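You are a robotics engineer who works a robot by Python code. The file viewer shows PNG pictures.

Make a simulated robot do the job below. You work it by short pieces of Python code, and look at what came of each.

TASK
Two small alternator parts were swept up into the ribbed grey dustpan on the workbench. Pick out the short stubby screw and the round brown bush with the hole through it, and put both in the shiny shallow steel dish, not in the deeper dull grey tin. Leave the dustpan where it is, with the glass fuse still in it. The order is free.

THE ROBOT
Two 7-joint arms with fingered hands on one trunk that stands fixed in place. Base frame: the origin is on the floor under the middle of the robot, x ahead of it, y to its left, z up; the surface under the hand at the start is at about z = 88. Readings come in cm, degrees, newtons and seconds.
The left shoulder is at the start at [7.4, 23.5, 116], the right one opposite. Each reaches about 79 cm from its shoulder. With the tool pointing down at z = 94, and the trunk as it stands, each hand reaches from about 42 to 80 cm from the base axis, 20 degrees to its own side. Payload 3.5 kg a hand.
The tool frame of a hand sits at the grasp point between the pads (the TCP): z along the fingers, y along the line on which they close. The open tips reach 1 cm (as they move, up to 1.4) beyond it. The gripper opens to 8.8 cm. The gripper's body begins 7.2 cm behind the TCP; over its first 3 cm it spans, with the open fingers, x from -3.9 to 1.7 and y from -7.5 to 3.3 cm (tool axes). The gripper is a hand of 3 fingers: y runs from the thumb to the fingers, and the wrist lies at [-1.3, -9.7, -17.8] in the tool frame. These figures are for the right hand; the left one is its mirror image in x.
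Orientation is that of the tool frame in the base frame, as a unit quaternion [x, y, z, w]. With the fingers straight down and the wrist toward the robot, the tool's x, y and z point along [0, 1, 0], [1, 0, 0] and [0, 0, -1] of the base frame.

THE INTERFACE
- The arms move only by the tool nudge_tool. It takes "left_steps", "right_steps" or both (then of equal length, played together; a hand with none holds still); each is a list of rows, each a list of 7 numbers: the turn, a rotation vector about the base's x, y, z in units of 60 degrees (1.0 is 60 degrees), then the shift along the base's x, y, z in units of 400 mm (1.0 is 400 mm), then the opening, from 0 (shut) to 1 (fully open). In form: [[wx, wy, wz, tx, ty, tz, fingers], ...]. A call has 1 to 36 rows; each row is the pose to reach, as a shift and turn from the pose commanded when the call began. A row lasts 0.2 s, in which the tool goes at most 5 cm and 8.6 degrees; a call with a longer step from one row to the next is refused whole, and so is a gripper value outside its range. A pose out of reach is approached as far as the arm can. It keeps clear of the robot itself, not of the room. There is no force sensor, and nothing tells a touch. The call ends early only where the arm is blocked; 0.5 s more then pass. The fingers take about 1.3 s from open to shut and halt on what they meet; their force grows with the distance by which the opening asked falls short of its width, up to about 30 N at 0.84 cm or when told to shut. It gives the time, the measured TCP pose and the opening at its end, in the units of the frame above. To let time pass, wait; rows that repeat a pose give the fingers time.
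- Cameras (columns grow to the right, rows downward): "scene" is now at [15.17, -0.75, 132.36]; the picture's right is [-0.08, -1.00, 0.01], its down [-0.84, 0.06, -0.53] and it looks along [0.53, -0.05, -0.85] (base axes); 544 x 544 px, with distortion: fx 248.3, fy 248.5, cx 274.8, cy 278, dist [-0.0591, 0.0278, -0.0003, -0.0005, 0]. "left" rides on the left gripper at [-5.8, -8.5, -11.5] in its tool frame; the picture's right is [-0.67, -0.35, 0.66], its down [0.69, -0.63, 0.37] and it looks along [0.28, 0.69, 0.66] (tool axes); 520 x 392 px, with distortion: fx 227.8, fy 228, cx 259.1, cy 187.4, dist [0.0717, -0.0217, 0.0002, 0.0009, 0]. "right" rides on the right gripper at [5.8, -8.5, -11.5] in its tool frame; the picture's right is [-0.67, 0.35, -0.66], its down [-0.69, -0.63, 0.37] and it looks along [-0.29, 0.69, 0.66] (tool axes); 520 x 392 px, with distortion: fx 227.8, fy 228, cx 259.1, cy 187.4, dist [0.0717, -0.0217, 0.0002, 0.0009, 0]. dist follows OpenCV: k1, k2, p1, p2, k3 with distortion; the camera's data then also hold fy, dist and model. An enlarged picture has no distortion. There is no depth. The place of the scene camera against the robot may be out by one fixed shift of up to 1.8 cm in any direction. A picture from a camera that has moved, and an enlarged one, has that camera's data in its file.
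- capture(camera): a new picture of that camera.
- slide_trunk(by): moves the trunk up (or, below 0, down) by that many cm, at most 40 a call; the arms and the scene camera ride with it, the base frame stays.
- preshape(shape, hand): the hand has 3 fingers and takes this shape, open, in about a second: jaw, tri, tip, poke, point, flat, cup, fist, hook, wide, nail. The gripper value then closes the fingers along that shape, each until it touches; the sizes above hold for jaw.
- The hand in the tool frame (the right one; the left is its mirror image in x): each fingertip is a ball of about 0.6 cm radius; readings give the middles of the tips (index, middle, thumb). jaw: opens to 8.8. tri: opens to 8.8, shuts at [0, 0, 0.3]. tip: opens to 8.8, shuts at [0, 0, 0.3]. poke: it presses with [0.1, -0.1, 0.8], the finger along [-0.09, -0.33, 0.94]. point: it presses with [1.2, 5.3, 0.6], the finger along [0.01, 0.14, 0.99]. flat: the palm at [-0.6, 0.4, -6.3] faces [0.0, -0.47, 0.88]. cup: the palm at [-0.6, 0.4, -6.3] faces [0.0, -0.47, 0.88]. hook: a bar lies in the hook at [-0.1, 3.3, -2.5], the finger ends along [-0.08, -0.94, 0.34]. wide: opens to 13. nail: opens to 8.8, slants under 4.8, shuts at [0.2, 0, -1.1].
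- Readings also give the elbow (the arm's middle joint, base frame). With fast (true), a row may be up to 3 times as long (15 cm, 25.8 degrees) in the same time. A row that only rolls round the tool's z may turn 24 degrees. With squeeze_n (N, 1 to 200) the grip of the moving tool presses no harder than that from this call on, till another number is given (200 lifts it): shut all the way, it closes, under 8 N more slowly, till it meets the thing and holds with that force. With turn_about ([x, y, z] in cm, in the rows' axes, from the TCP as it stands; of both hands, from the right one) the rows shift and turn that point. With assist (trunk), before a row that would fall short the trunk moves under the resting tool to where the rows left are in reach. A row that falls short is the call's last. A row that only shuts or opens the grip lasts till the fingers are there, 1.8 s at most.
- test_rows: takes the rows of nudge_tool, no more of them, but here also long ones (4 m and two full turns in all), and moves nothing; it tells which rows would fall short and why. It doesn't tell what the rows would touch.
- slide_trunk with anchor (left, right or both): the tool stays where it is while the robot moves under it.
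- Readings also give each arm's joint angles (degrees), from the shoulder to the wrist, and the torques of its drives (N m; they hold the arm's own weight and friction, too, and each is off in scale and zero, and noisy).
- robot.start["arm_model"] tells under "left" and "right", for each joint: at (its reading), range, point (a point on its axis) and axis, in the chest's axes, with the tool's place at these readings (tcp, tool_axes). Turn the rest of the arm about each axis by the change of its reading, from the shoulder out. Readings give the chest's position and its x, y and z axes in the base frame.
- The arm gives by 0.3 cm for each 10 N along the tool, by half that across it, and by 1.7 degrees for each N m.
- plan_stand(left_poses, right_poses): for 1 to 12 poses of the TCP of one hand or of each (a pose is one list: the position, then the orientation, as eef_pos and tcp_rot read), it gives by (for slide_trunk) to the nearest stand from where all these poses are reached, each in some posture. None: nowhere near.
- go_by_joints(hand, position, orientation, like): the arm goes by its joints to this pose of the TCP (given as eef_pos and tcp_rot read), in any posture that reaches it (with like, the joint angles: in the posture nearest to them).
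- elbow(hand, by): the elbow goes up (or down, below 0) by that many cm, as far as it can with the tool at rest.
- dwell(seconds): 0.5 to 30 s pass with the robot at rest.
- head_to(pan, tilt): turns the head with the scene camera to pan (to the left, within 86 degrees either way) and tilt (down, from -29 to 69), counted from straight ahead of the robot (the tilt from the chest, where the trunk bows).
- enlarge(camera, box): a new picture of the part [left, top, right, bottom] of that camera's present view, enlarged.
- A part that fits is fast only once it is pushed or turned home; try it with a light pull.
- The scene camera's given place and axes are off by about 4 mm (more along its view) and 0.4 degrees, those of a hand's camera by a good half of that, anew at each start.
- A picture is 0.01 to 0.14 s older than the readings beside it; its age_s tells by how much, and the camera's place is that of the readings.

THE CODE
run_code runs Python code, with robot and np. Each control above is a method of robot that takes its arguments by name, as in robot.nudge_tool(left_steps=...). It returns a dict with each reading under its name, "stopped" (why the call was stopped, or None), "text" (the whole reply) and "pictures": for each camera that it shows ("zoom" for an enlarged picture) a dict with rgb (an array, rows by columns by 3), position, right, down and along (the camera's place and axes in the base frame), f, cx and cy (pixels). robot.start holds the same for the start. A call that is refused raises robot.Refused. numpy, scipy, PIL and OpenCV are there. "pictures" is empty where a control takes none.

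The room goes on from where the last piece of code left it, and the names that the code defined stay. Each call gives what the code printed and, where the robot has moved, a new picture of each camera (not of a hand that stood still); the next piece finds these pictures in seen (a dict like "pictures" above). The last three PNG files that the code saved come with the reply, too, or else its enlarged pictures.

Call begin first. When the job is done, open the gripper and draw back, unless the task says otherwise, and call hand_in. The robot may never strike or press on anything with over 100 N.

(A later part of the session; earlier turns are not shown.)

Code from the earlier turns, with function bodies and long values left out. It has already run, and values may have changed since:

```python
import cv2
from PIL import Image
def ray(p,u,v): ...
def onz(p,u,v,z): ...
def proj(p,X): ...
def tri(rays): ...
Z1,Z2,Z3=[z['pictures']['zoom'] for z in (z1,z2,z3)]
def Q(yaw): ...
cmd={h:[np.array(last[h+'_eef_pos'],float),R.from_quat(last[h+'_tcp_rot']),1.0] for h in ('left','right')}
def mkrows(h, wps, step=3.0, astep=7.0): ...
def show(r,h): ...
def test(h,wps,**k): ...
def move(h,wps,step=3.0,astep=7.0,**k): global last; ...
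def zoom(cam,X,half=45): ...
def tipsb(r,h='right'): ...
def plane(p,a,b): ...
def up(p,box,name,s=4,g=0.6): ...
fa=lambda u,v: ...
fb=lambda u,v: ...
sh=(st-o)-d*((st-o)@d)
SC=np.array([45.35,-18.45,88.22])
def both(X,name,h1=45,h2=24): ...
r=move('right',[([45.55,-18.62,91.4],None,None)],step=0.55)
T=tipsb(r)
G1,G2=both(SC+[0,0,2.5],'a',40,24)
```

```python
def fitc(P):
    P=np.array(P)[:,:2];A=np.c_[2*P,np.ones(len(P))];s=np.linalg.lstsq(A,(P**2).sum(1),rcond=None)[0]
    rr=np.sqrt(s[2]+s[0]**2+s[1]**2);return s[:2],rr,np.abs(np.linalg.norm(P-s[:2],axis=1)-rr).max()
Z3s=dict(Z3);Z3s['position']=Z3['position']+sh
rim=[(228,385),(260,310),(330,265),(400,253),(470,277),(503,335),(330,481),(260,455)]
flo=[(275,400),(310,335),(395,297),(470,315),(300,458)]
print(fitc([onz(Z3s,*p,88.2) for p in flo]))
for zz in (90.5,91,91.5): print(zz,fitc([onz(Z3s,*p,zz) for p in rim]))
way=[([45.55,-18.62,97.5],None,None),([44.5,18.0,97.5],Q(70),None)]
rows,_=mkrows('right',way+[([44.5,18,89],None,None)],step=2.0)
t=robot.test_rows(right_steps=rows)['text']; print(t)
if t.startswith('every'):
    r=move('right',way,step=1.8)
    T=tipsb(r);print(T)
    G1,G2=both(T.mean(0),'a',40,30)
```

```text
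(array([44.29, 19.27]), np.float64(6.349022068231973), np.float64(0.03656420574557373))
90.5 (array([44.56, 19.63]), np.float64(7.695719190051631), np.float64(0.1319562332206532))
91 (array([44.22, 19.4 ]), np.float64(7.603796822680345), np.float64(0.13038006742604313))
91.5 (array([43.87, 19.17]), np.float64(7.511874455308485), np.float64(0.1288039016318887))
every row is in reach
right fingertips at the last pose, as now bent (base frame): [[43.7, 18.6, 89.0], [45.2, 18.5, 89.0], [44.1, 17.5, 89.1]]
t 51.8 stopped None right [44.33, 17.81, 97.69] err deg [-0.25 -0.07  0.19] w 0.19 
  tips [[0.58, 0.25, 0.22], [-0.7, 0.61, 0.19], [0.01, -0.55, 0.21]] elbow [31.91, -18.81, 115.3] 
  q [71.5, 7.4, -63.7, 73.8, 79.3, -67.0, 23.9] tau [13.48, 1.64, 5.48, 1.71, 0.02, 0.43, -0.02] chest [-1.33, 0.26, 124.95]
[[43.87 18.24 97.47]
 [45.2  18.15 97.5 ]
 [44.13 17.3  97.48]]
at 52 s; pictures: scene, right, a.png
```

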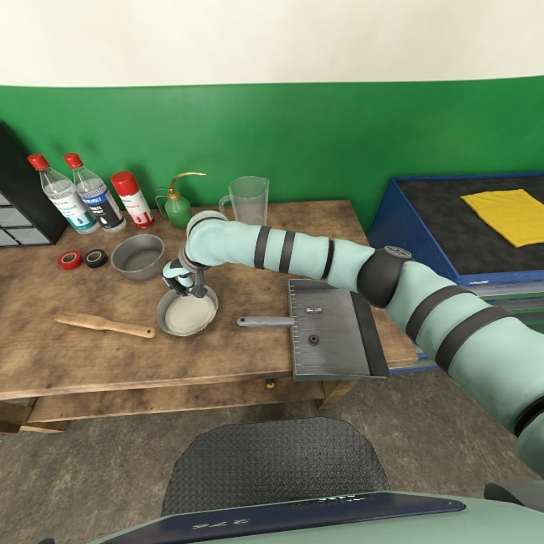

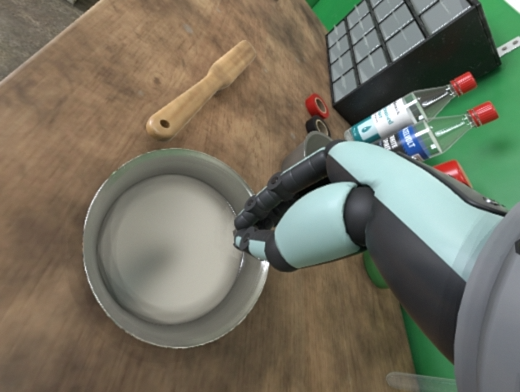

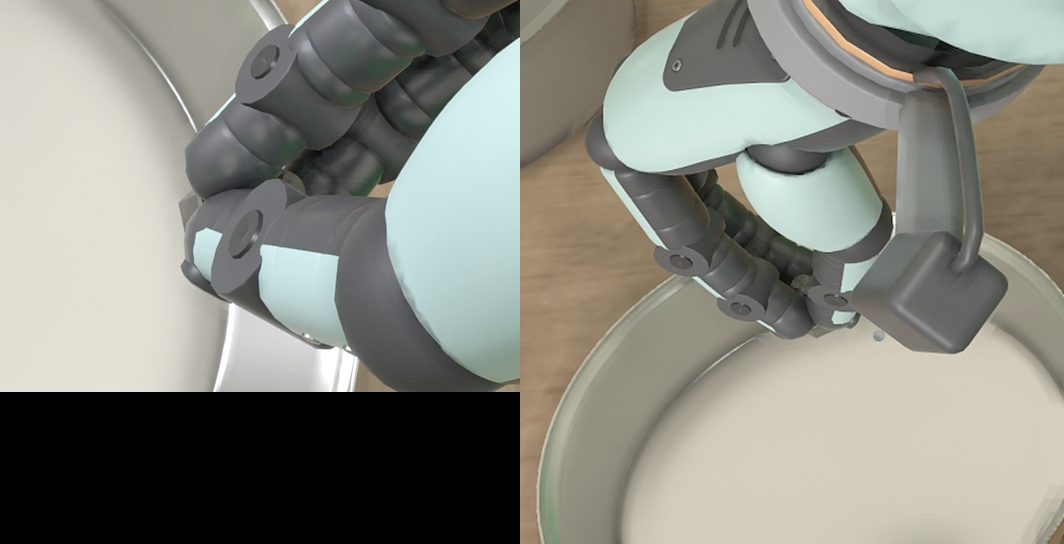

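```python
p=seen['right']
for zz in (88.0,88.3,88.6):
    print(zz,fitc([onz(p,*q,zz) for q in [(100,245),(170,174),(243,255),(170,323),(121,194),(121,299)]]),fitc([onz(Z3s,*q,zz) for q in flo]))
for zz in (90.5,91,91.5):
    print(zz,fitc([onz(p,*q,zz) for q in [(83,250),(175,148),(180,348),(268,275),(108,178),(108,315)]]))
```

```text
88.0 (array([44.11, 19.48]), np.float64(6.826116719698123), np.float64(0.09137697404864831)) (array([44.42, 19.35]), np.float64(6.377776772981593), np.float64(0.03672980493993716))
88.3 (array([44.  , 19.38]), np.float64(6.728739876335817), np.float64(0.09007345088106078)) (array([44.23, 19.22]), np.float64(6.334644715856871), np.float64(0.03648140614807094))
88.6 (array([43.88, 19.27]), np.float64(6.631363032973499), np.float64(0.08876992771344483)) (array([44.04, 19.09]), np.float64(6.291512658732217), np.float64(0.0362330073562962))
90.5 (array([44.41, 19.64]), np.float64(8.46050502635437), np.float64(0.03386422418840418))
91 (array([44.18, 19.43]), np.float64(8.232212931741527), np.float64(0.03295045667122842))
91.5 (array([43.95, 19.22]), np.float64(8.003920837128728), np.float64(0.03203668915414326))
at 52 s; pictures: none, as the robot has not moved
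```

```python
def over(p,circs,s=2):
    im=cv2.resize(np.array(p['rgb']).astype(np.uint8),None,fx=s,fy=s,interpolation=cv2.INTER_CUBIC)
    for (c,rr,col) in circs:
        for a in np.linspace(0,2*np.pi,48):
            u,v=proj(p,np.array(c)+[rr*np.cos(a),rr*np.sin(a),0])
            cv2.circle(im,(int((u+.5)*s),int((v+.5)*s)),2,col,-1)
    return im
ci=[([44.0,19.38,88.3],6.73,(255,0,0)),([44.05,19.3,91.3],8.1,(0,0,255))]
Image.fromarray(over(p,ci)).save('a.png'); Image.fromarray(over(Z3s,ci)).save('b.png')
zz=zoom('scene',[43.5,18.5,90],50); zz=dict(zz); zz['position']=zz['position']+sh
Image.fromarray(over(zz,ci)).save('c.png')
```

```text
at 52 s; pictures: a.png, b.png, c.png
```

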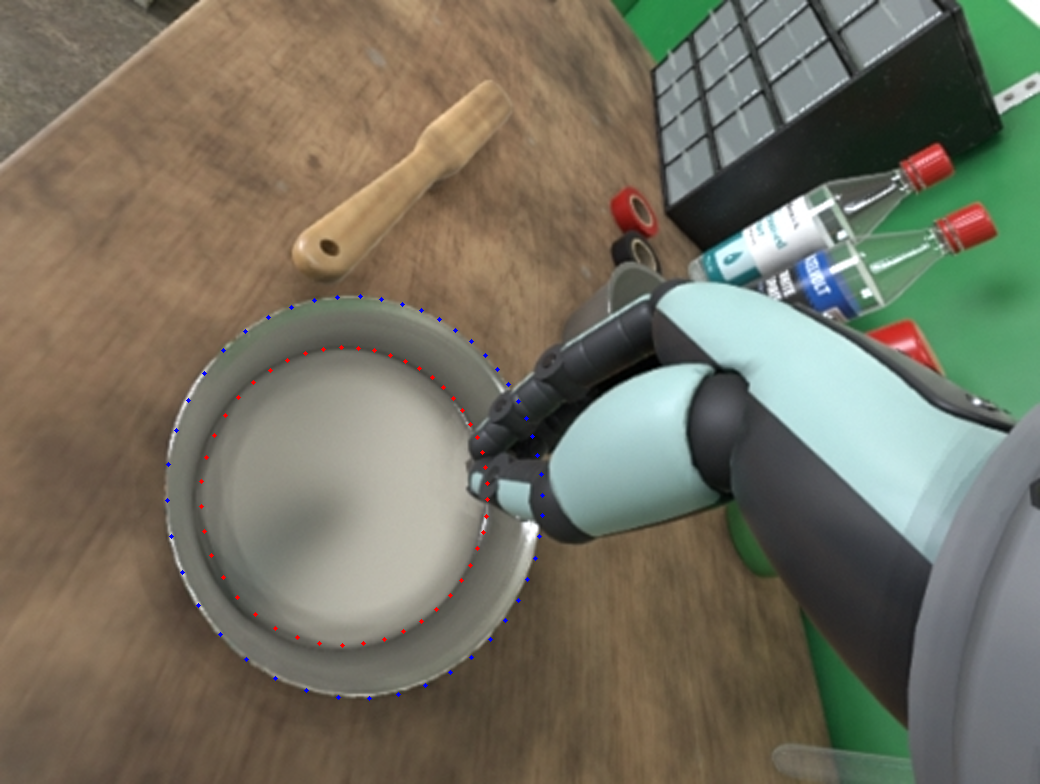

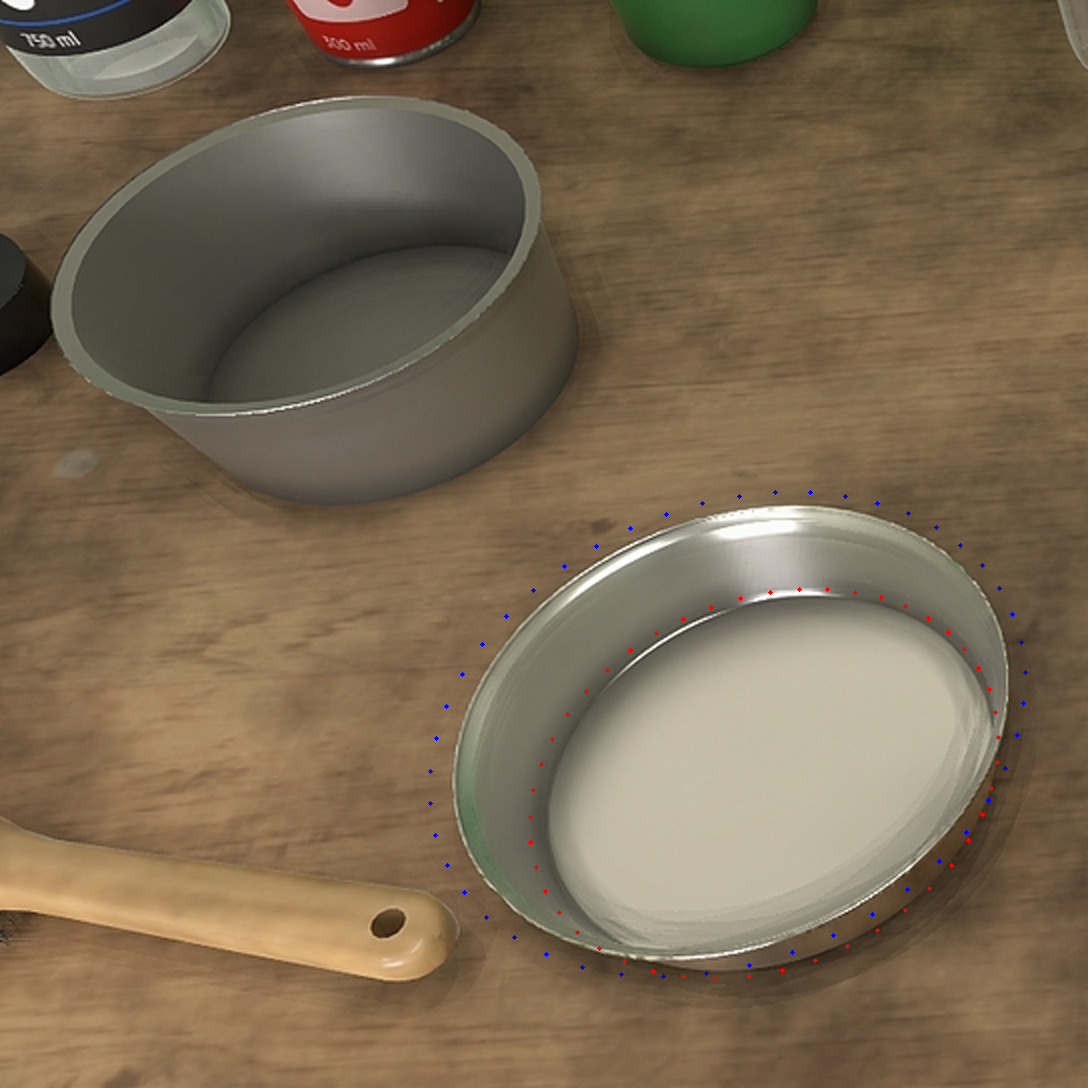

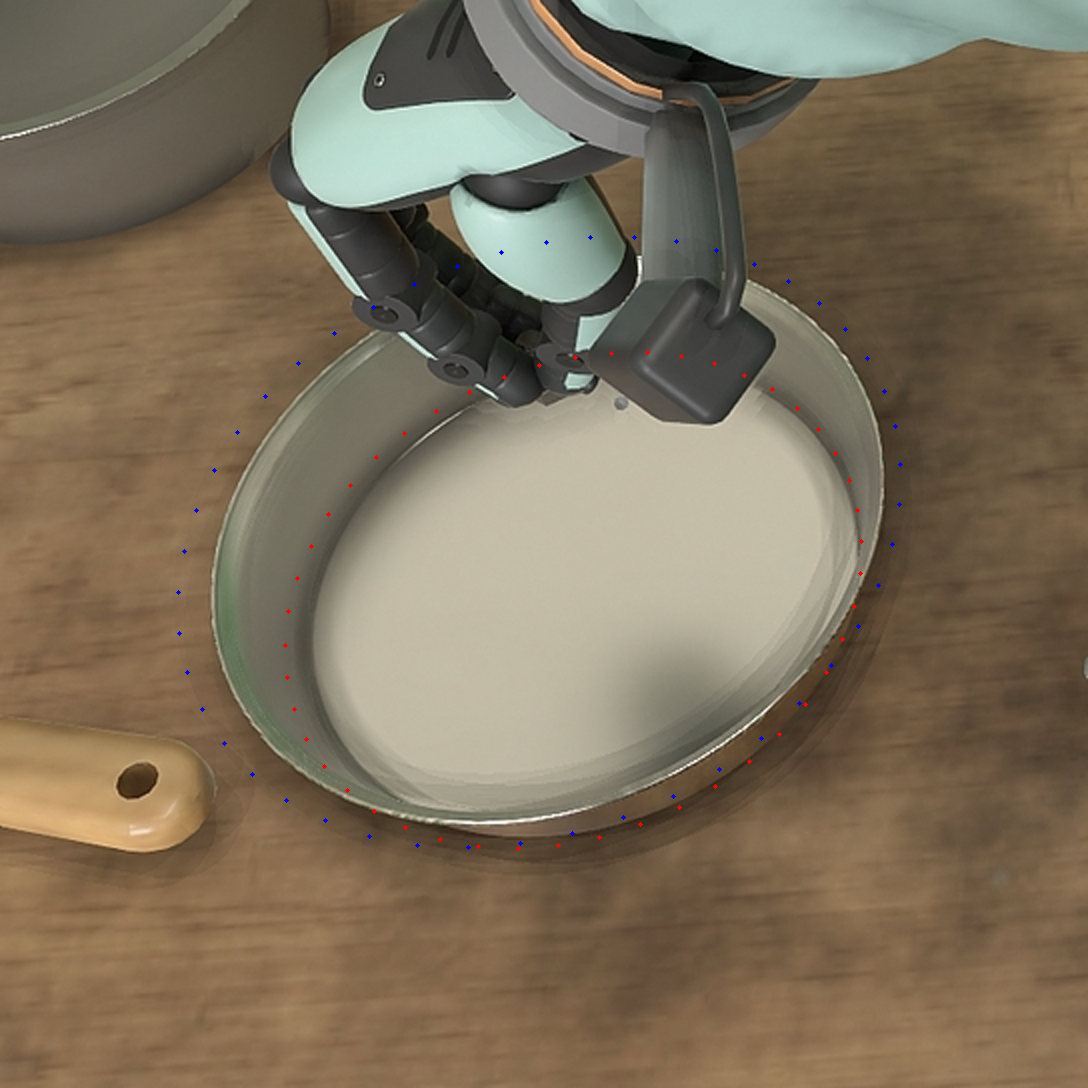

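```python
H1=p
r=move('right',[([46.3,19.3,93.5],None,None)],step=1.2)
H2=robot.capture(camera='right')['pictures']['right']
Image.fromarray(over(H2,ci)).save('a.png')
```

```text
t 53.1 stopped None right [46.09, 19.35, 93.8] err deg [-0.11  0.02  0.19] w 0.19 
  tips [[0.58, 0.25, 0.22], [-0.7, 0.61, 0.19], [0.01, -0.55, 0.21]] elbow [30.64, -16.0, 113.96] 
  q [70.1, 1.5, -63.8, 60.9, 78.6, -60.9, 13.9] tau [14.29, 1.4, 4.7, 2.12, 0.03, 0.37, 0.03] chest [-1.33, 0.31, 124.95]
at 53 s; pictures: scene, right, a.png
```

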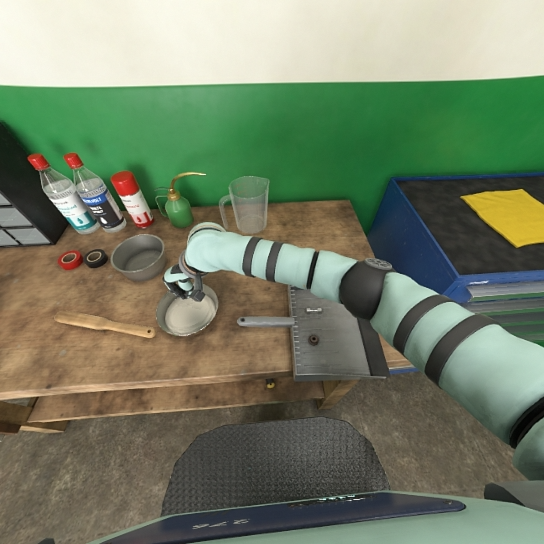

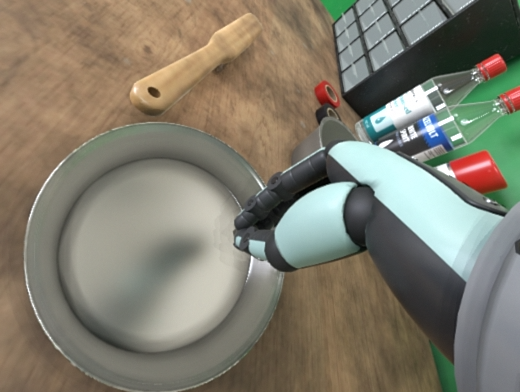

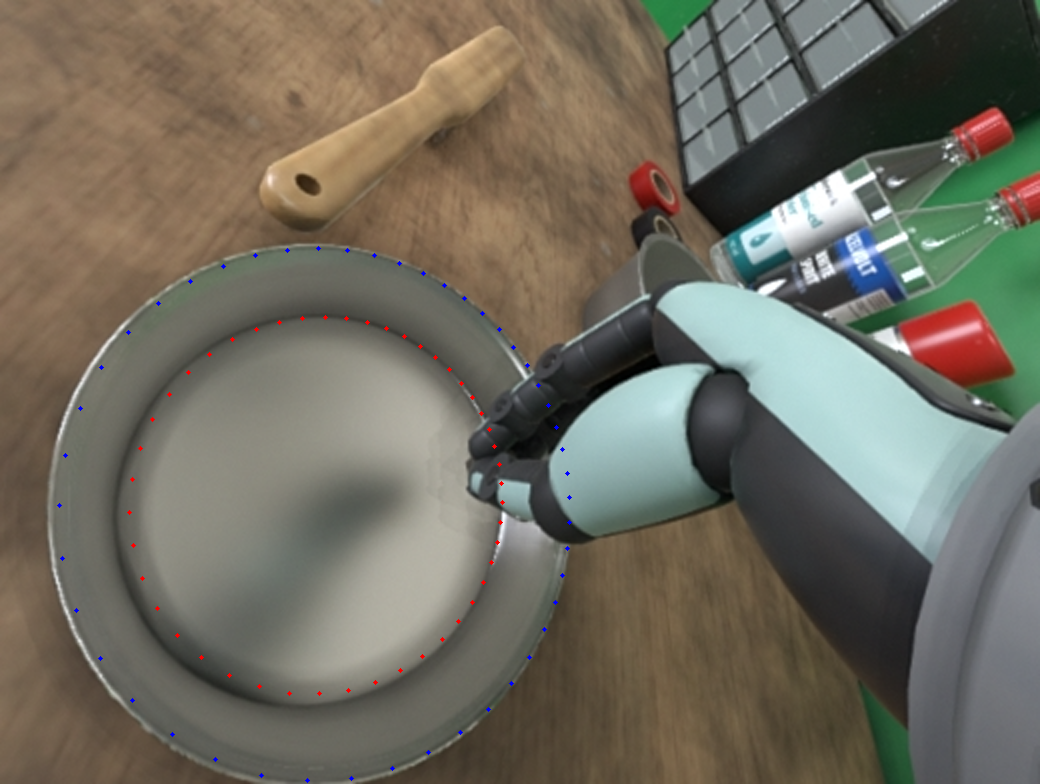

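```python
h=lambda L:[((u+.5)/2-.5,(v+.5)/2-.5) for u,v in L]
print('knot',tri([ray(H1,*h([(313,160)])[0]),ray(H2,*h([(294,98)])[0])]))
print('hole',tri([ray(H1,*h([(329,247)])[0]),ray(H2,*h([(308,184)])[0])]))
def edgepts(p,c,rr,angs,sign,w=0.7):
    g=cv2.GaussianBlur(cv2.cvtColor(np.array(p['rgb']).astype(np.uint8),cv2.COLOR_RGB2GRAY).astype(np.float32),(0,0),0.6)
    out=[]
    from scipy.ndimage import map_coordinates
    for a in angs:
        rs=np.linspace(rr-w,rr+w,57); uv=np.array([proj(p,np.array(c)+[x*np.cos(a),x*np.sin(a),0]) for x in rs])
        if uv[:,1].max()>388 or (uv[:,0].max()>225 and 180<uv[:,1].mean()<275): continue
        v=map_coordinates(g,[uv[:,1],uv[:,0]],order=1)
        out.append(uv[np.argmin(v)])
    return out
angs=np.linspace(0,2*np.pi,36,endpoint=False)
e1=edgepts(H1,ci[0][0],6.75,angs,1,0.5); e2=edgepts(H2,ci[0][0],6.85,angs,1,0.5)
for zz in (88.3,88.8,89.3,89.8,90.3):
    print(zz,fitc([onz(H1,*q,zz) for q in e1]),fitc([onz(H2,*q,zz) for q in e2]))
for zz in (91,91.5,92,92.5):
    print(zz,fitc([onz(H1,*q,zz) for q in [(83,250),(175,148),(180,348),(268,275),(108,178),(108,315)]]),fitc([onz(H2,*q,zz) for q in h([(49,505),(320,243),(571,548),(123,702),(120,333)])]))
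```

```text
knot (array([35.37, 35.88, 87.97]), [0.0036622026391278707, 0.0036622026391191493])
hole (array([37.61, 27.12, 92.07]), [0.024355844604703223, 0.024355844604678517])
88.3 (array([43.95, 19.28]), np.float64(6.806469774248089), np.float64(0.07797620939369665)) (array([43.94, 19.25]), np.float64(6.893276790189444), np.float64(0.11714738896486754))
88.8 (array([43.76, 19.1 ]), np.float64(6.6423002186704725), np.float64(0.0760954518105299)) (array([43.76, 19.07]), np.float64(6.6902945525512925), np.float64(0.11369781920688293))
89.3 (array([43.57, 18.92]), np.float64(6.47813066309263), np.float64(0.07421469422723526)) (array([43.58, 18.9 ]), np.float64(6.487312314913278), np.float64(0.11024824944901201))
89.8 (array([43.37, 18.75]), np.float64(6.313961107515187), np.float64(0.07233393664417243)) (array([43.4 , 18.72]), np.float64(6.284330077275093), np.float64(0.10679867969092438))
90.3 (array([43.18, 18.57]), np.float64(6.149791551937689), np.float64(0.07045317906108473)) (array([43.22, 18.55]), np.float64(6.081347839637093), np.float64(0.10334910993310409))
91 (array([44.18, 19.43]), np.float64(8.232212931741527), np.float64(0.03295045667122842)) (array([44.23, 19.48]), np.float64(8.45926501704691), np.float64(0.03888951263333951))
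91.5 (array([43.95, 19.22]), np.float64(8.003920837128728), np.float64(0.03203668915414326)) (array([44.01, 19.27]), np.float64(8.163072264349115), np.float64(0.03752783502005386))
92 (array([43.72, 19.01]), np.float64(7.7756287425158215), np.float64(0.031122921636937306)) (array([43.79, 19.05]), np.float64(7.866879511651439), np.float64(0.036166157406911204))
92.5 (array([43.5 , 18.81]), np.float64(7.547336647902796), np.float64(0.03020915411957592)) (array([43.56, 18.84]), np.float64(7.57068675895365), np.float64(0.034804479793585585))
at 53 s; pictures: none, as the robot has not moved
```

```python
r=move('right',[([45.8,19.4,91.2],None,None)],step=0.7)
H3=robot.capture(camera='right')['pictures']['right']
e3=edgepts(H3,[43.5,18.85,89.5],6.42,angs,1,0.4)
for zz in (89.0,89.3,89.6,89.9):
    print(zz,fitc([onz(H1,*q,zz) for q in e1]),fitc([onz(H3,*q,zz) for q in e3]))
T=tipsb(r);print(T)
G1,G2=both(T.mean(0),'a',40,20)
```

```text
t 54.4 stopped None right [45.5, 19.49, 91.46] err deg [-0.13 -0.09  0.08] w 0.15 
  tips [[0.74, 0.35, 0.31], [-0.7, 0.61, 0.19], [0.01, -0.55, 0.21]] elbow [29.93, -15.72, 112.15] 
  q [67.9, 0.2, -64.9, 59.2, 76.2, -58.2, 12.4] tau [14.04, 0.95, 4.67, 2.14, 0.09, 0.39, 0.06] chest [-1.34, 0.3, 124.95]
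89.0 (array([43.68, 19.03]), np.float64(6.576632396439328), np.float64(0.07534314877720938)) (array([43.82, 19.1 ]), np.float64(6.677472120117892), np.float64(0.11323187630771514))
89.3 (array([43.57, 18.92]), np.float64(6.47813066309263), np.float64(0.07421469422723526)) (array([43.68, 18.98]), np.float64(6.533354016806224), np.float64(0.11078802286198641))
89.6 (array([43.45, 18.82]), np.float64(6.3796289297464925), np.float64(0.07308623967764483)) (array([43.54, 18.86]), np.float64(6.389235913494066), np.float64(0.10834416941567415))
89.9 (array([43.33, 18.71]), np.float64(6.281127196399746), np.float64(0.07195778512760409)) (array([43.4 , 18.74]), np.float64(6.245117810182415), np.float64(0.10590031596993832))
[[44.92 20.07 91.15]
 [46.37 19.82 91.27]
 [45.3  18.98 91.25]]
at 54 s; pictures: scene, right, a.png
```

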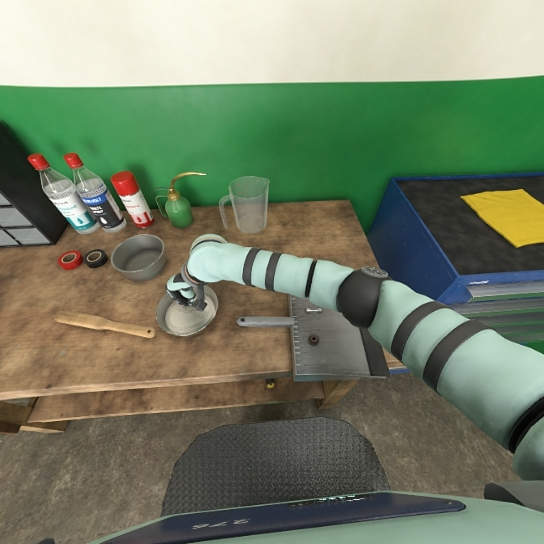

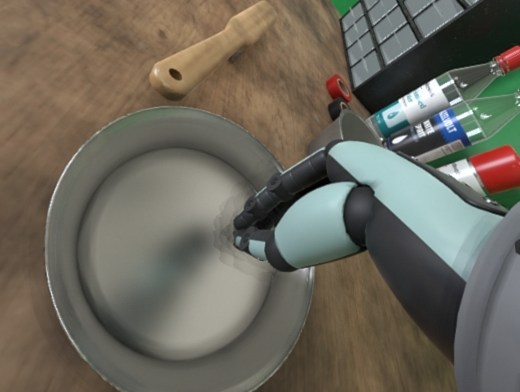

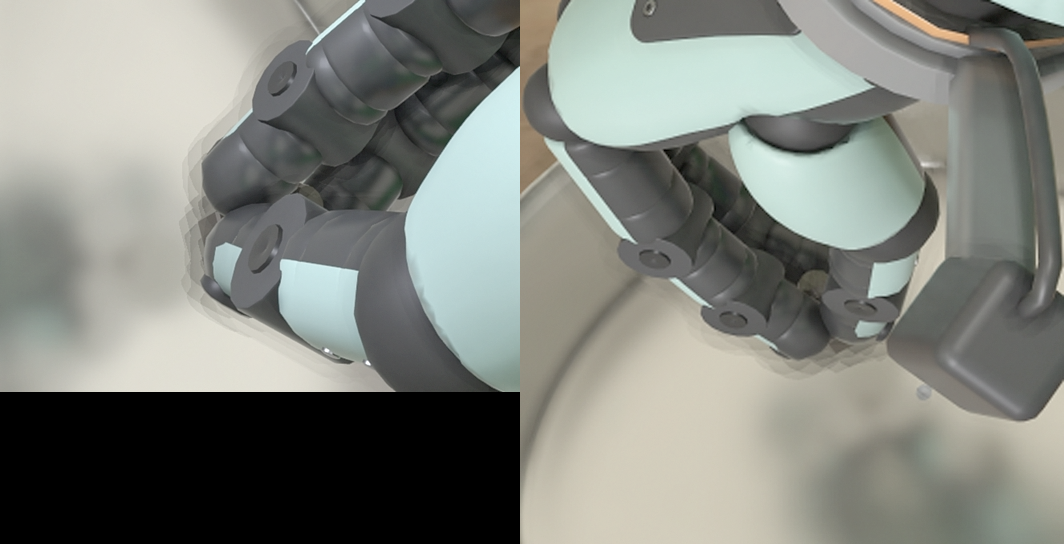

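```python
r=move('right',[([45.8,19.4,90.65],None,None)],step=0.3)
r=move('right',[(None,None,0.08),(None,None,0.14),(None,None,0.22),(None,None,0.25)])
T=tipsb(r);print(T)
G1,G2=both(T.mean(0),'a',40,20)
r=move('right',[([45.8,19.4,97.5],None,None)],step=1.0)
G1,G2=both([45.5,19.4,90],'b',50,20)
```

```text
t 55.1 stopped None right [45.74, 19.4, 90.98] err deg [-0.13 -0.09  0.08] w 0.15 
  tips [[0.74, 0.35, 0.31], [-0.7, 0.61, 0.19], [0.01, -0.55, 0.21]] elbow [30.08, -15.53, 112.66] 
  q [67.6, -0.3, -65.0, 58.1, 76.1, -57.5, 11.5] tau [13.73, 0.4, 4.59, 2.39, 0.06, 0.4, 0.04] chest [-1.34, 0.3, 124.95]
t 57.3 stopped None right [45.74, 19.4, 91.0] err deg [-0.13 -0.09  0.08] w 2.13 
  tips [[0.71, 1.69, 0.29], [-0.75, 1.67, 0.32], [-0.05, -1.67, 0.3]] elbow [30.08, -15.53, 112.66] 
  q [67.6, -0.3, -65.0, 58.1, 76.1, -57.5, 11.5] tau [13.85, 0.37, 4.67, 2.06, 0.1, 0.38, -0.01] chest [-1.34, 0.3, 124.95]
[[45.65 21.23 90.71]
 [47.01 20.71 90.68]
 [45.22 17.81 90.7 ]]
t 59.1 stopped None right [45.57, 19.48, 97.83] err deg [-0.02 -0.11  0.08] w 2.14 
  tips [[0.71, 1.69, 0.29], [-0.75, 1.67, 0.32], [-0.05, -1.67, 0.3]] elbow [31.48, -16.83, 115.33] 
  q [73.0, 3.6, -62.0, 66.6, 80.4, -66.3, 19.8] tau [14.84, 1.05, 5.19, 1.39, 0.12, 0.35, -0.02] chest [-1.34, 0.28, 124.95]
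at 59 s; pictures: scene, right, a.png, b.png
```

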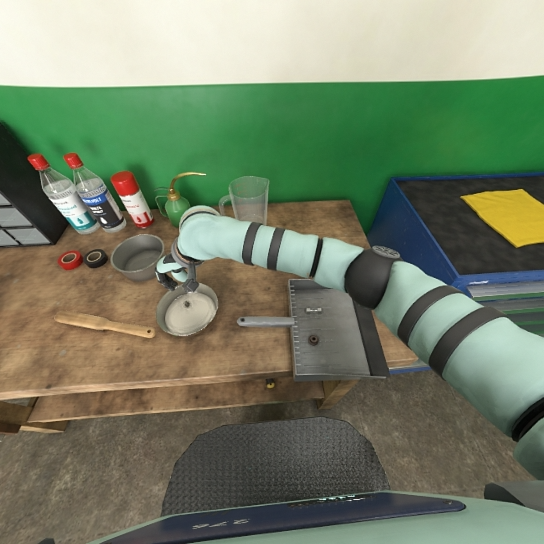

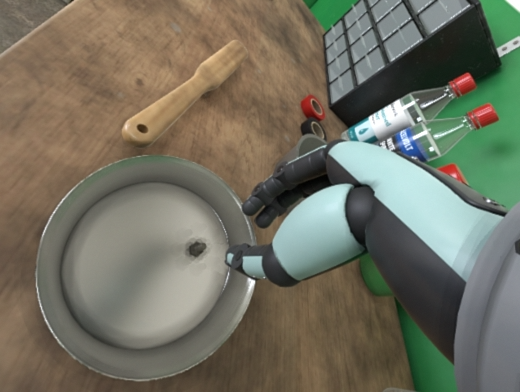

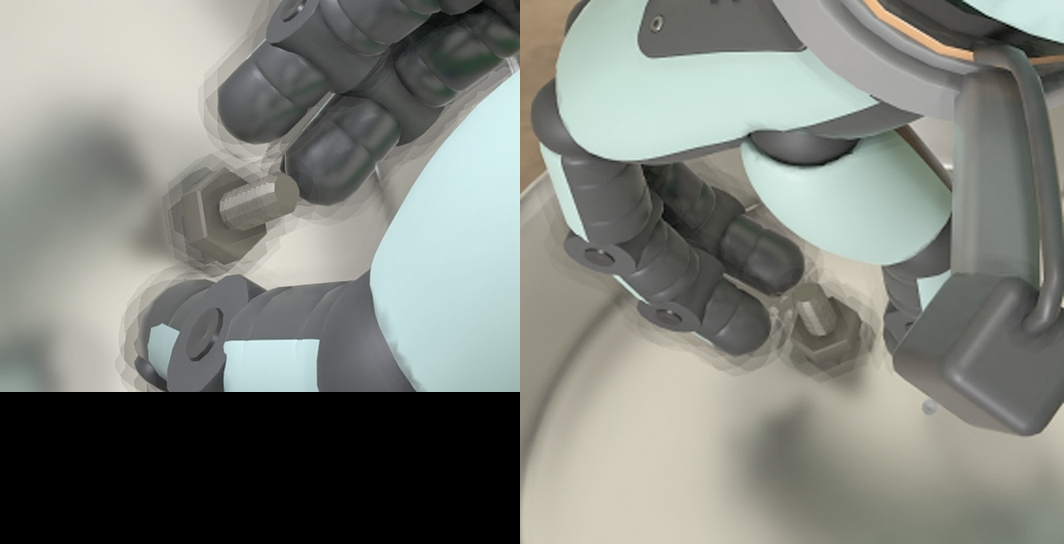

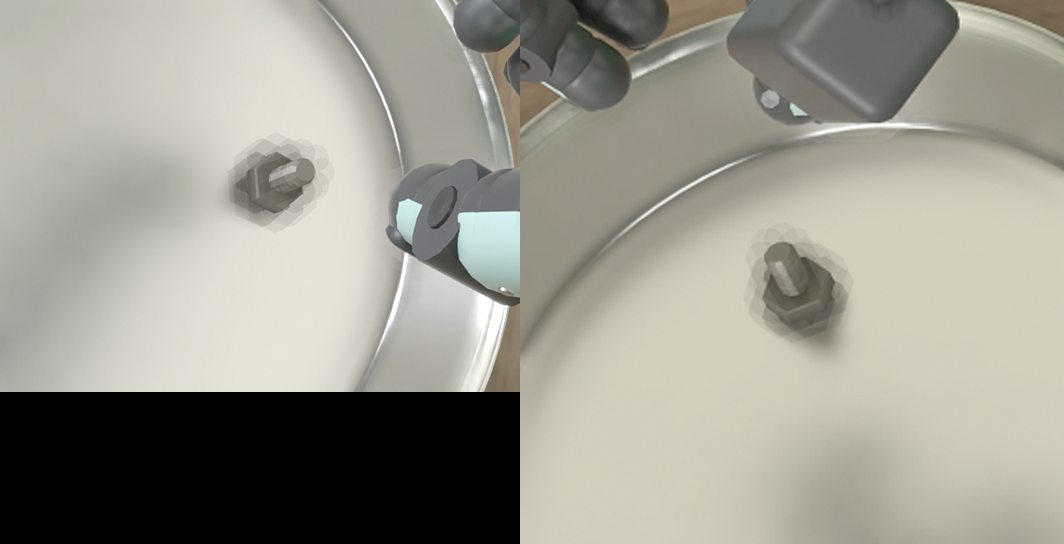

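```python
way=[([44,15,100],None,None),([38,-13,99],Q(10),0.42),([34.3,-12.5,97],Q(0),None)]
rows,_=mkrows('right',way+[([34.3,-10.7,95],None,None),([34.3,-10.7,89],None,None)])
t=robot.test_rows(right_steps=rows)['text']; print(t)
if t.startswith('every'):
    r=move('right',way,squeeze_n=200)
    T=tipsb(r);print(T)
    BU=np.array([34.08,-10.67,88.22])
    G1,G2=both(BU+[0,0,1],'a',40,34)
    print(proj(G1,BU+[0,0,1.0]),proj(G2,BU+[0,0,1.0])+[520,0])
```

```text
every row is in reach
right fingertips at the last pose, as now bent (base frame): [[35.8, -10.0, 89.0], [35.8, -11.4, 89.0], [32.4, -10.7, 89.0]]
t 62.4 stopped None right [34.08, -12.6, 97.39] err deg [ 0.41 -0.24 -0.16] w 3.56 
  tips [[0.67, 2.38, 0.31], [-0.71, 2.41, 0.35], [0.0, -2.51, 0.32]] elbow [23.83, -42.41, 112.75] 
  q [47.8, 50.5, -65.5, 141.6, 66.4, -122.7, 131.3] tau [9.55, 4.17, 4.39, 1.59, -0.23, -0.12, -0.04] chest [-1.41, 0.11, 125.11]
[[ 36.46 -11.93  97.09]
 [ 36.49 -13.31  97.05]
 [ 31.57 -12.59  97.06]]
[261.59 198.75] [794.2  281.42]
at 62 s; pictures: scene, right, a.png
```

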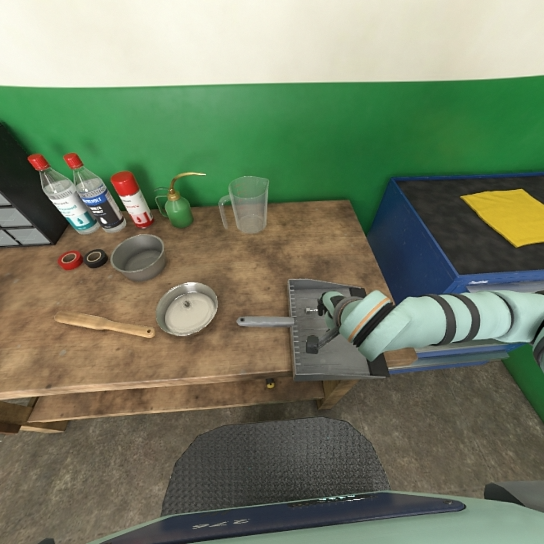

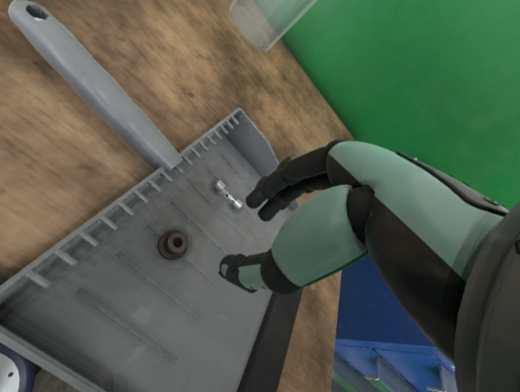

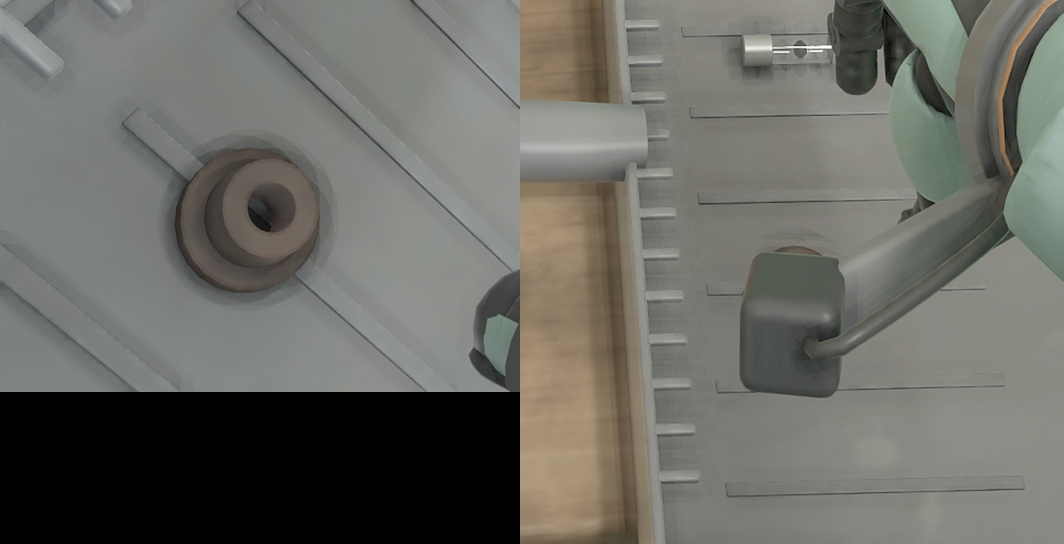

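```python
print('bush',onz(G1,270.5,207,89.23),'rib3 start',onz(G1,131,117,88.28),'rib4 start',onz(G1,245,5,88.28))
print('tooth tip',[onz(G1,56,70,zz) for zz in (92.5,93,93.3)], onz(G2,682-520,296,93),onz(G2,648-520,135,94))
r=move('right',[([34.3,-10.85,95],None,None),([34.3,-10.85,91.5],None,None)],step=1.0)
T=tipsb(r);print(T,((T[0]+T[1])/2+T[2])/2)
G1,G2=both(BU+[0,0,1.5],'a',55,34)
print(proj(G1,BU+[0,0,1.0]),[proj(G1,t) for t in T])
```

```text
bush [ 34.06 -10.88  89.23] rib3 start [34.18 -8.13 88.28] rib4 start [37.28 -8.28 88.28]
tooth tip [array([32.28, -6.69, 92.5 ]), array([32.07, -6.7 , 93.  ]), array([31.95, -6.7 , 93.3 ])] [32.3  -6.76 93.  ] [36.74 -6.33 94.  ]
t 64.2 stopped None right [34.04, -10.68, 91.86] err deg [ 0.16  0.   -0.16] w 3.56 
  tips [[0.67, 2.38, 0.31], [-0.71, 2.41, 0.35], [0.0, -2.51, 0.32]] elbow [23.01, -40.77, 109.4] 
  q [43.5, 45.1, -71.6, 134.0, 53.4, -116.6, 127.9] tau [9.51, 3.8, 4.64, 2.36, -0.25, -0.02, -0.05] chest [-1.42, 0.07, 125.11]
[[ 36.42 -10.02  91.55]
 [ 36.45 -11.4   91.51]
 [ 31.53 -10.67  91.54]] [ 33.98 -10.69  91.53]
[247.68 205.51] [array([340.44,  70.  ]), array([384.46, 114.  ]), array([257.91, 296.06])]
at 64 s; pictures: scene, right, a.png
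```

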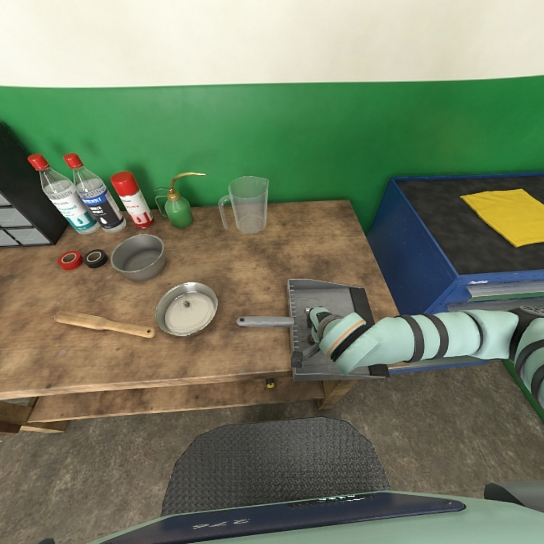

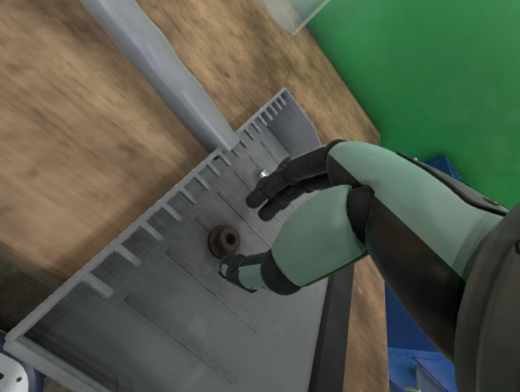

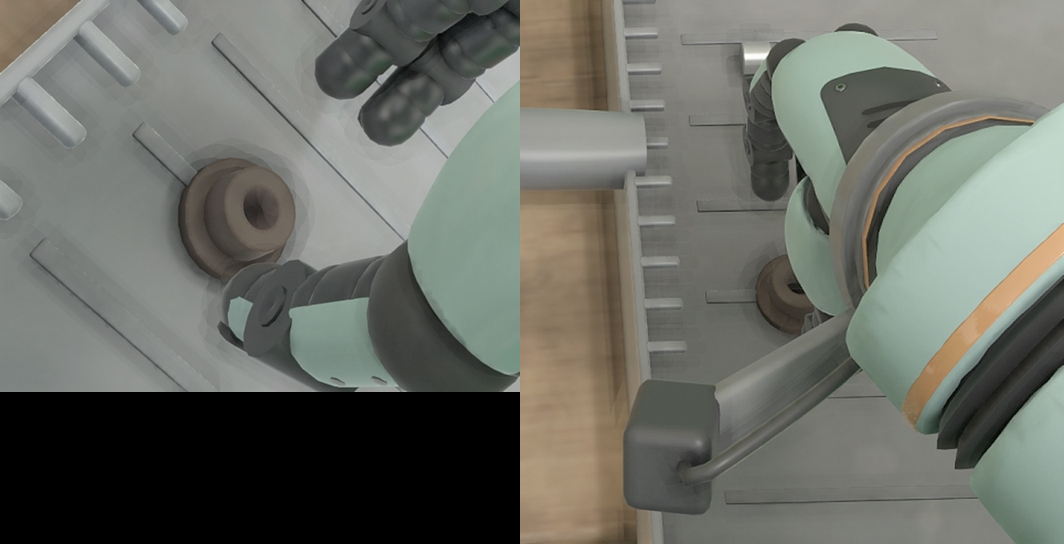

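```python
b=onz(G1,260.5,208,89.25); print('bush',b)
mid=((T[0]+T[1])/2+T[2])/2
d=(b-mid)[:2]-[0.1,0]; print(d)
d=np.clip(d,-0.4,0.4)*0.8
P=cmd['right'][0].copy(); P[:2]+=d
r=move('right',[([P[0],P[1],91.0],None,None),([P[0],P[1],89.15],None,None)],step=0.6)
T=tipsb(r);print(T,((T[0]+T[1])/2+T[2])/2)
G1,G2=both(BU+[0,0,1],'a',45,34)
r=move('right',[(None,None,0.0),(None,None,0.0),(None,None,0.0)],squeeze_n=3)
T=tipsb(r);print(T,((T[0]+T[1])/2+T[2])/2)
G1,G2=both(BU+[0,0,1],'b',45,34)
```

```text
bush [ 34.21 -10.93  89.25]
[ 0.13 -0.24]
t 65.6 stopped None right [34.19, -11.04, 89.47] err deg [ 0.16  0.   -0.16] w 3.56 
  tips [[0.67, 2.38, 0.31], [-0.71, 2.41, 0.35], [0.0, -2.51, 0.32]] elbow [22.39, -41.19, 109.09] 
  q [42.7, 45.3, -74.4, 131.1, 47.9, -111.2, 126.2] tau [8.9, 3.69, 4.22, 2.3, -0.36, 0.01, -0.01] chest [-1.43, 0.07, 124.87]
[[ 36.57 -10.38  89.16]
 [ 36.6  -11.76  89.12]
 [ 31.68 -11.03  89.15]] [ 34.13 -11.05  89.14]
t 67.4 stopped None right [34.13, -11.01, 89.64] err deg [ 0.16  0.   -0.16] w 0.81 
  tips [[0.88, 0.97, 0.35], [-0.73, 1.12, 0.47], [-0.03, -1.37, 0.32]] elbow [22.39, -41.19, 109.09] 
  q [42.7, 45.3, -74.3, 131.2, 48.0, -111.3, 126.2] tau [8.56, 3.34, 3.86, 2.0, -0.09, 0.03, -0.01] chest [-1.45, 0.06, 124.87]
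[[ 35.1  -10.13  89.29]
 [ 35.25 -11.74  89.17]
 [ 32.76 -11.04  89.32]] [ 33.97 -10.99  89.28]
at 67 s; pictures: scene, right, a.png, b.png
```

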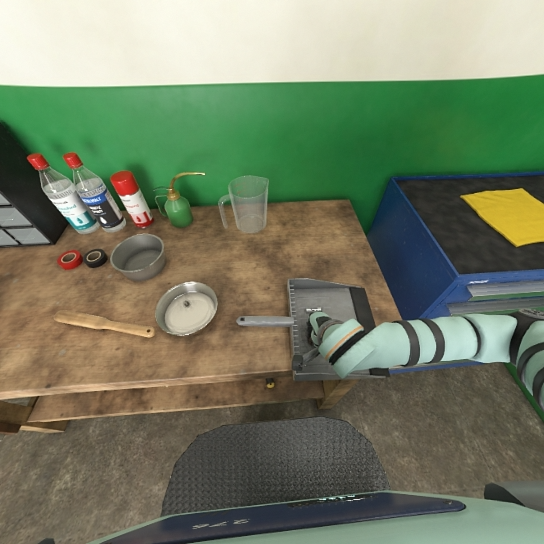

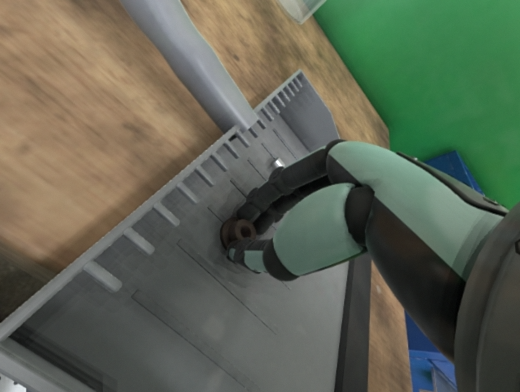

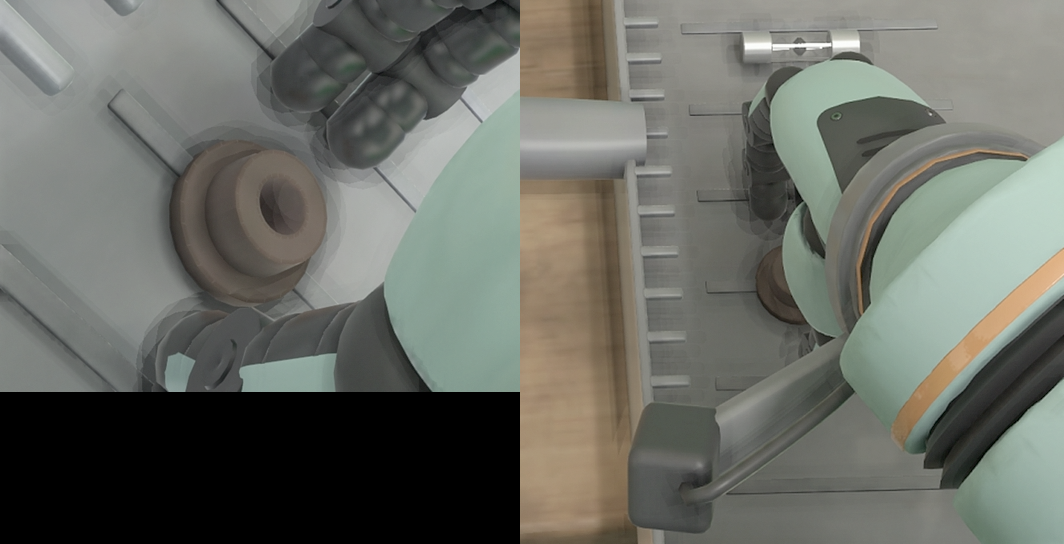

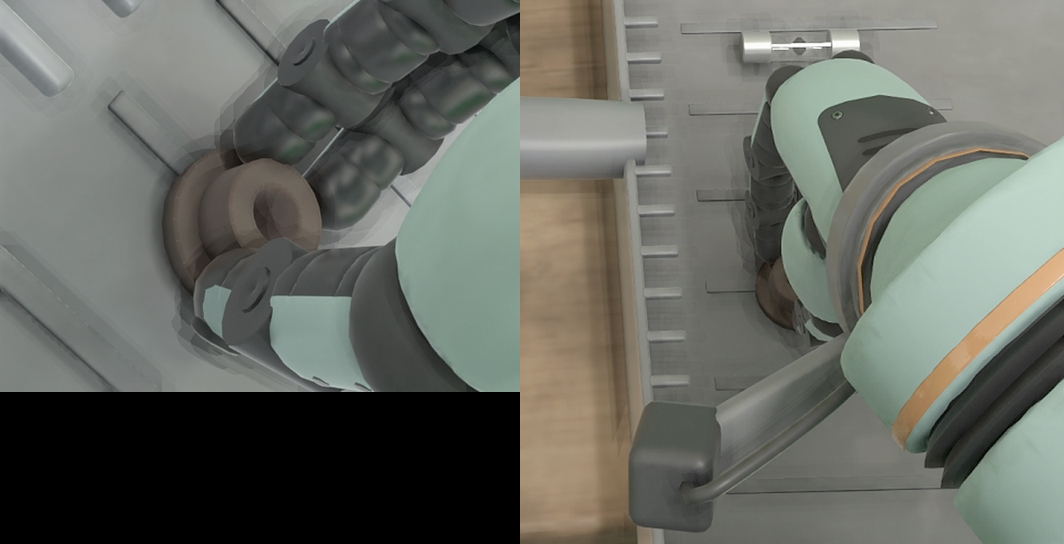

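```python
r=move('right',[([P[0],P[1],91.2],None,None)],step=0.5)
T=tipsb(r);print(T,((T[0]+T[1])/2+T[2])/2)
G1,G2=both(T.mean(0),'a',45,34)
r=robot.dwell(seconds=1.0); show(r,'right')
G1,G2=both(T.mean(0),'b',45,34)
```

```text
t 68.8 stopped None right [34.15, -11.14, 91.52] err deg [ 0.16  0.   -0.16] w 0.81 
  tips [[0.82, 1.07, 0.41], [-0.73, 1.12, 0.47], [-0.03, -1.37, 0.32]] elbow [22.81, -40.95, 109.23] 
  q [43.7, 45.7, -71.9, 133.8, 52.7, -115.3, 127.4] tau [9.38, 3.89, 4.34, 2.5, -0.32, -0.1, -0.02] chest [-1.42, 0.08, 124.87]
[[ 35.22 -10.32  91.11]
 [ 35.27 -11.87  91.05]
 [ 32.78 -11.17  91.2 ]] [ 34.01 -11.13  91.14]
t 69.8 stopped None right [34.15, -11.14, 91.51] err deg [ 0.16  0.   -0.16] w 1.07 
  tips [[0.82, 1.07, 0.41], [-0.73, 1.12, 0.47], [0.11, -1.38, 0.29]] elbow [22.81, -40.95, 109.23] 
  q [43.7, 45.7, -71.9, 133.8, 52.7, -115.3, 127.4] tau [9.09, 3.54, 4.42, 2.42, -0.28, -0.1, 0.02] chest [-1.42, 0.07, 124.87]
at 70 s; pictures: scene, right, a.png, b.png
```

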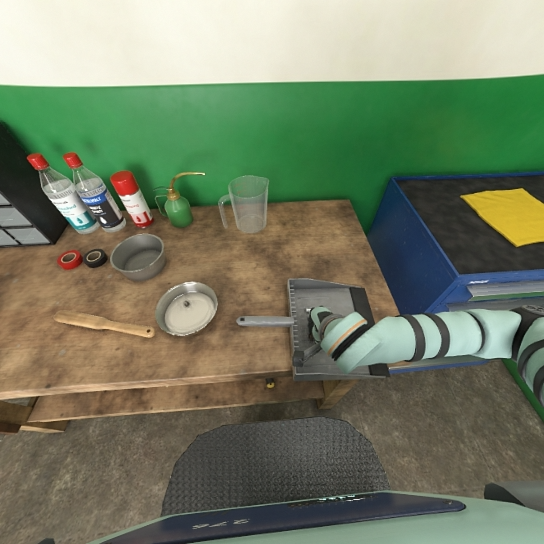

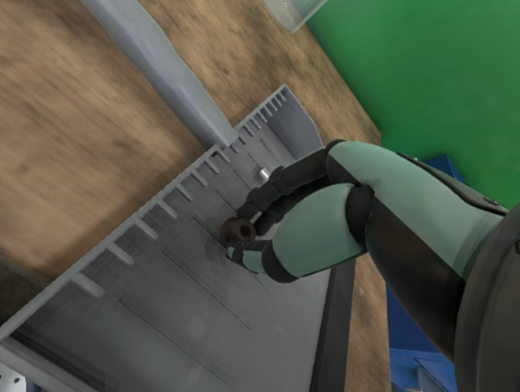

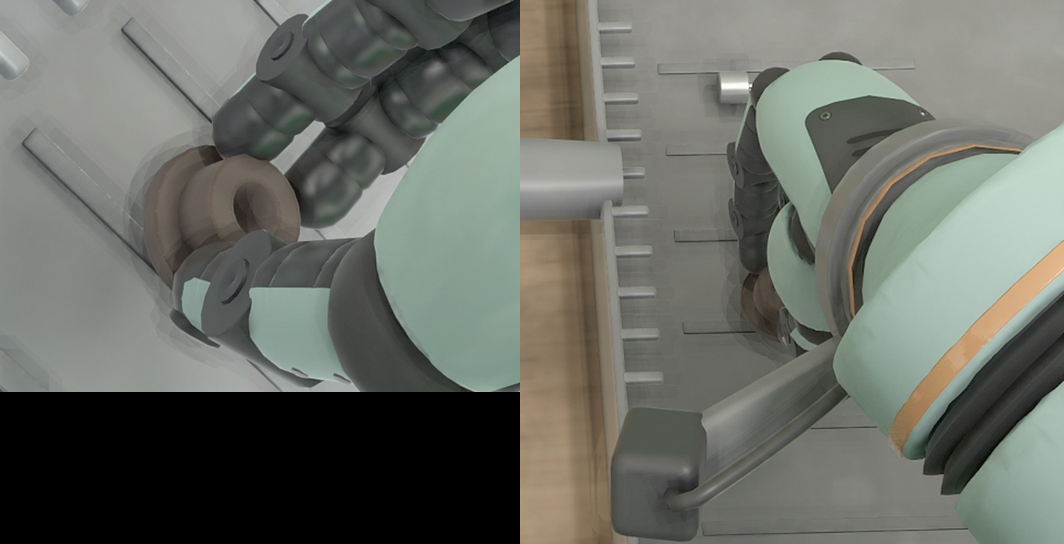

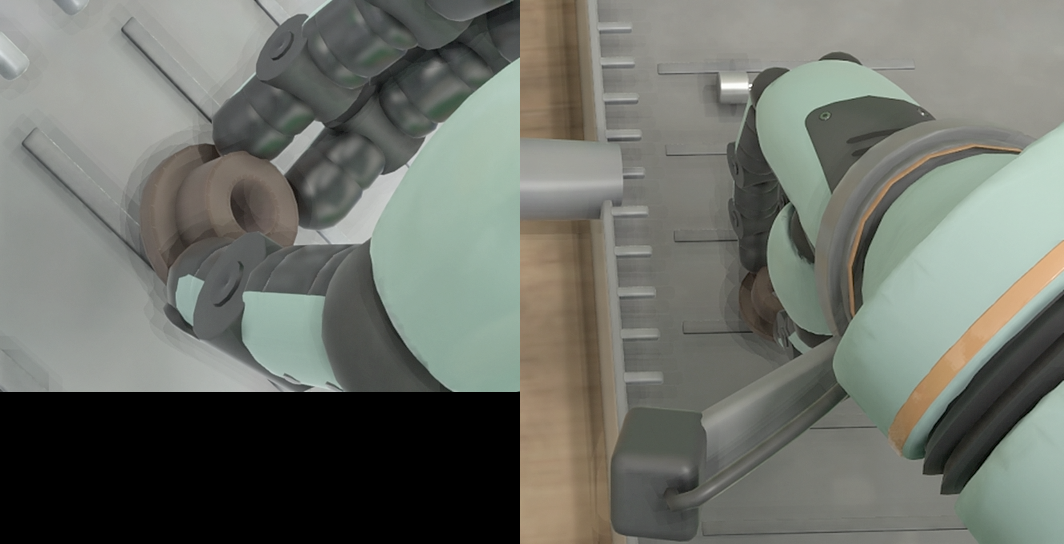

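```python
r=move('right',[([P[0],P[1],90.1],None,None)],step=0.5)
fr=[]
for i in range(4):
    fr.append(robot.enlarge(camera='right',box=[200,190,290,280])['pictures']['zoom']['rgb'])
    if i<3:
        r=robot.dwell(seconds=1.5); print(r['time_s'],r['right_width'],r['right_fingertips'])
a=np.vstack([np.hstack(fr[:2]),np.hstack(fr[2:])]).astype(np.uint8)
Image.fromarray(a).point(lambda v:min(255,int(255*(v/255)**0.7))).save('a.png')
```

```text
t 70.6 stopped None right [34.28, -11.06, 90.45] err deg [ 0.16  0.   -0.16] w 1.05 
  tips [[0.69, 0.99, 0.37], [-0.73, 1.12, 0.47], [-0.02, -1.39, 0.28]] elbow [22.55, -41.15, 108.99] 
  q [42.8, 45.5, -72.9, 132.5, 50.2, -113.2, 126.5] tau [9.14, 3.45, 4.44, 2.48, -0.28, -0.08, -0.01] chest [-1.42, 0.07, 124.87]
72.1 1.05 [[0.69, 0.99, 0.37], [-0.73, 1.12, 0.47], [-0.02, -1.39, 0.28]]
73.6 0.95 [[0.69, 0.99, 0.37], [-0.73, 1.12, 0.47], [0.05, -1.46, 0.31]]
75.1 0.86 [[0.69, 0.99, 0.37], [-0.73, 1.12, 0.47], [0.05, -1.46, 0.31]]
at 75 s; pictures: scene, right, a.png
```

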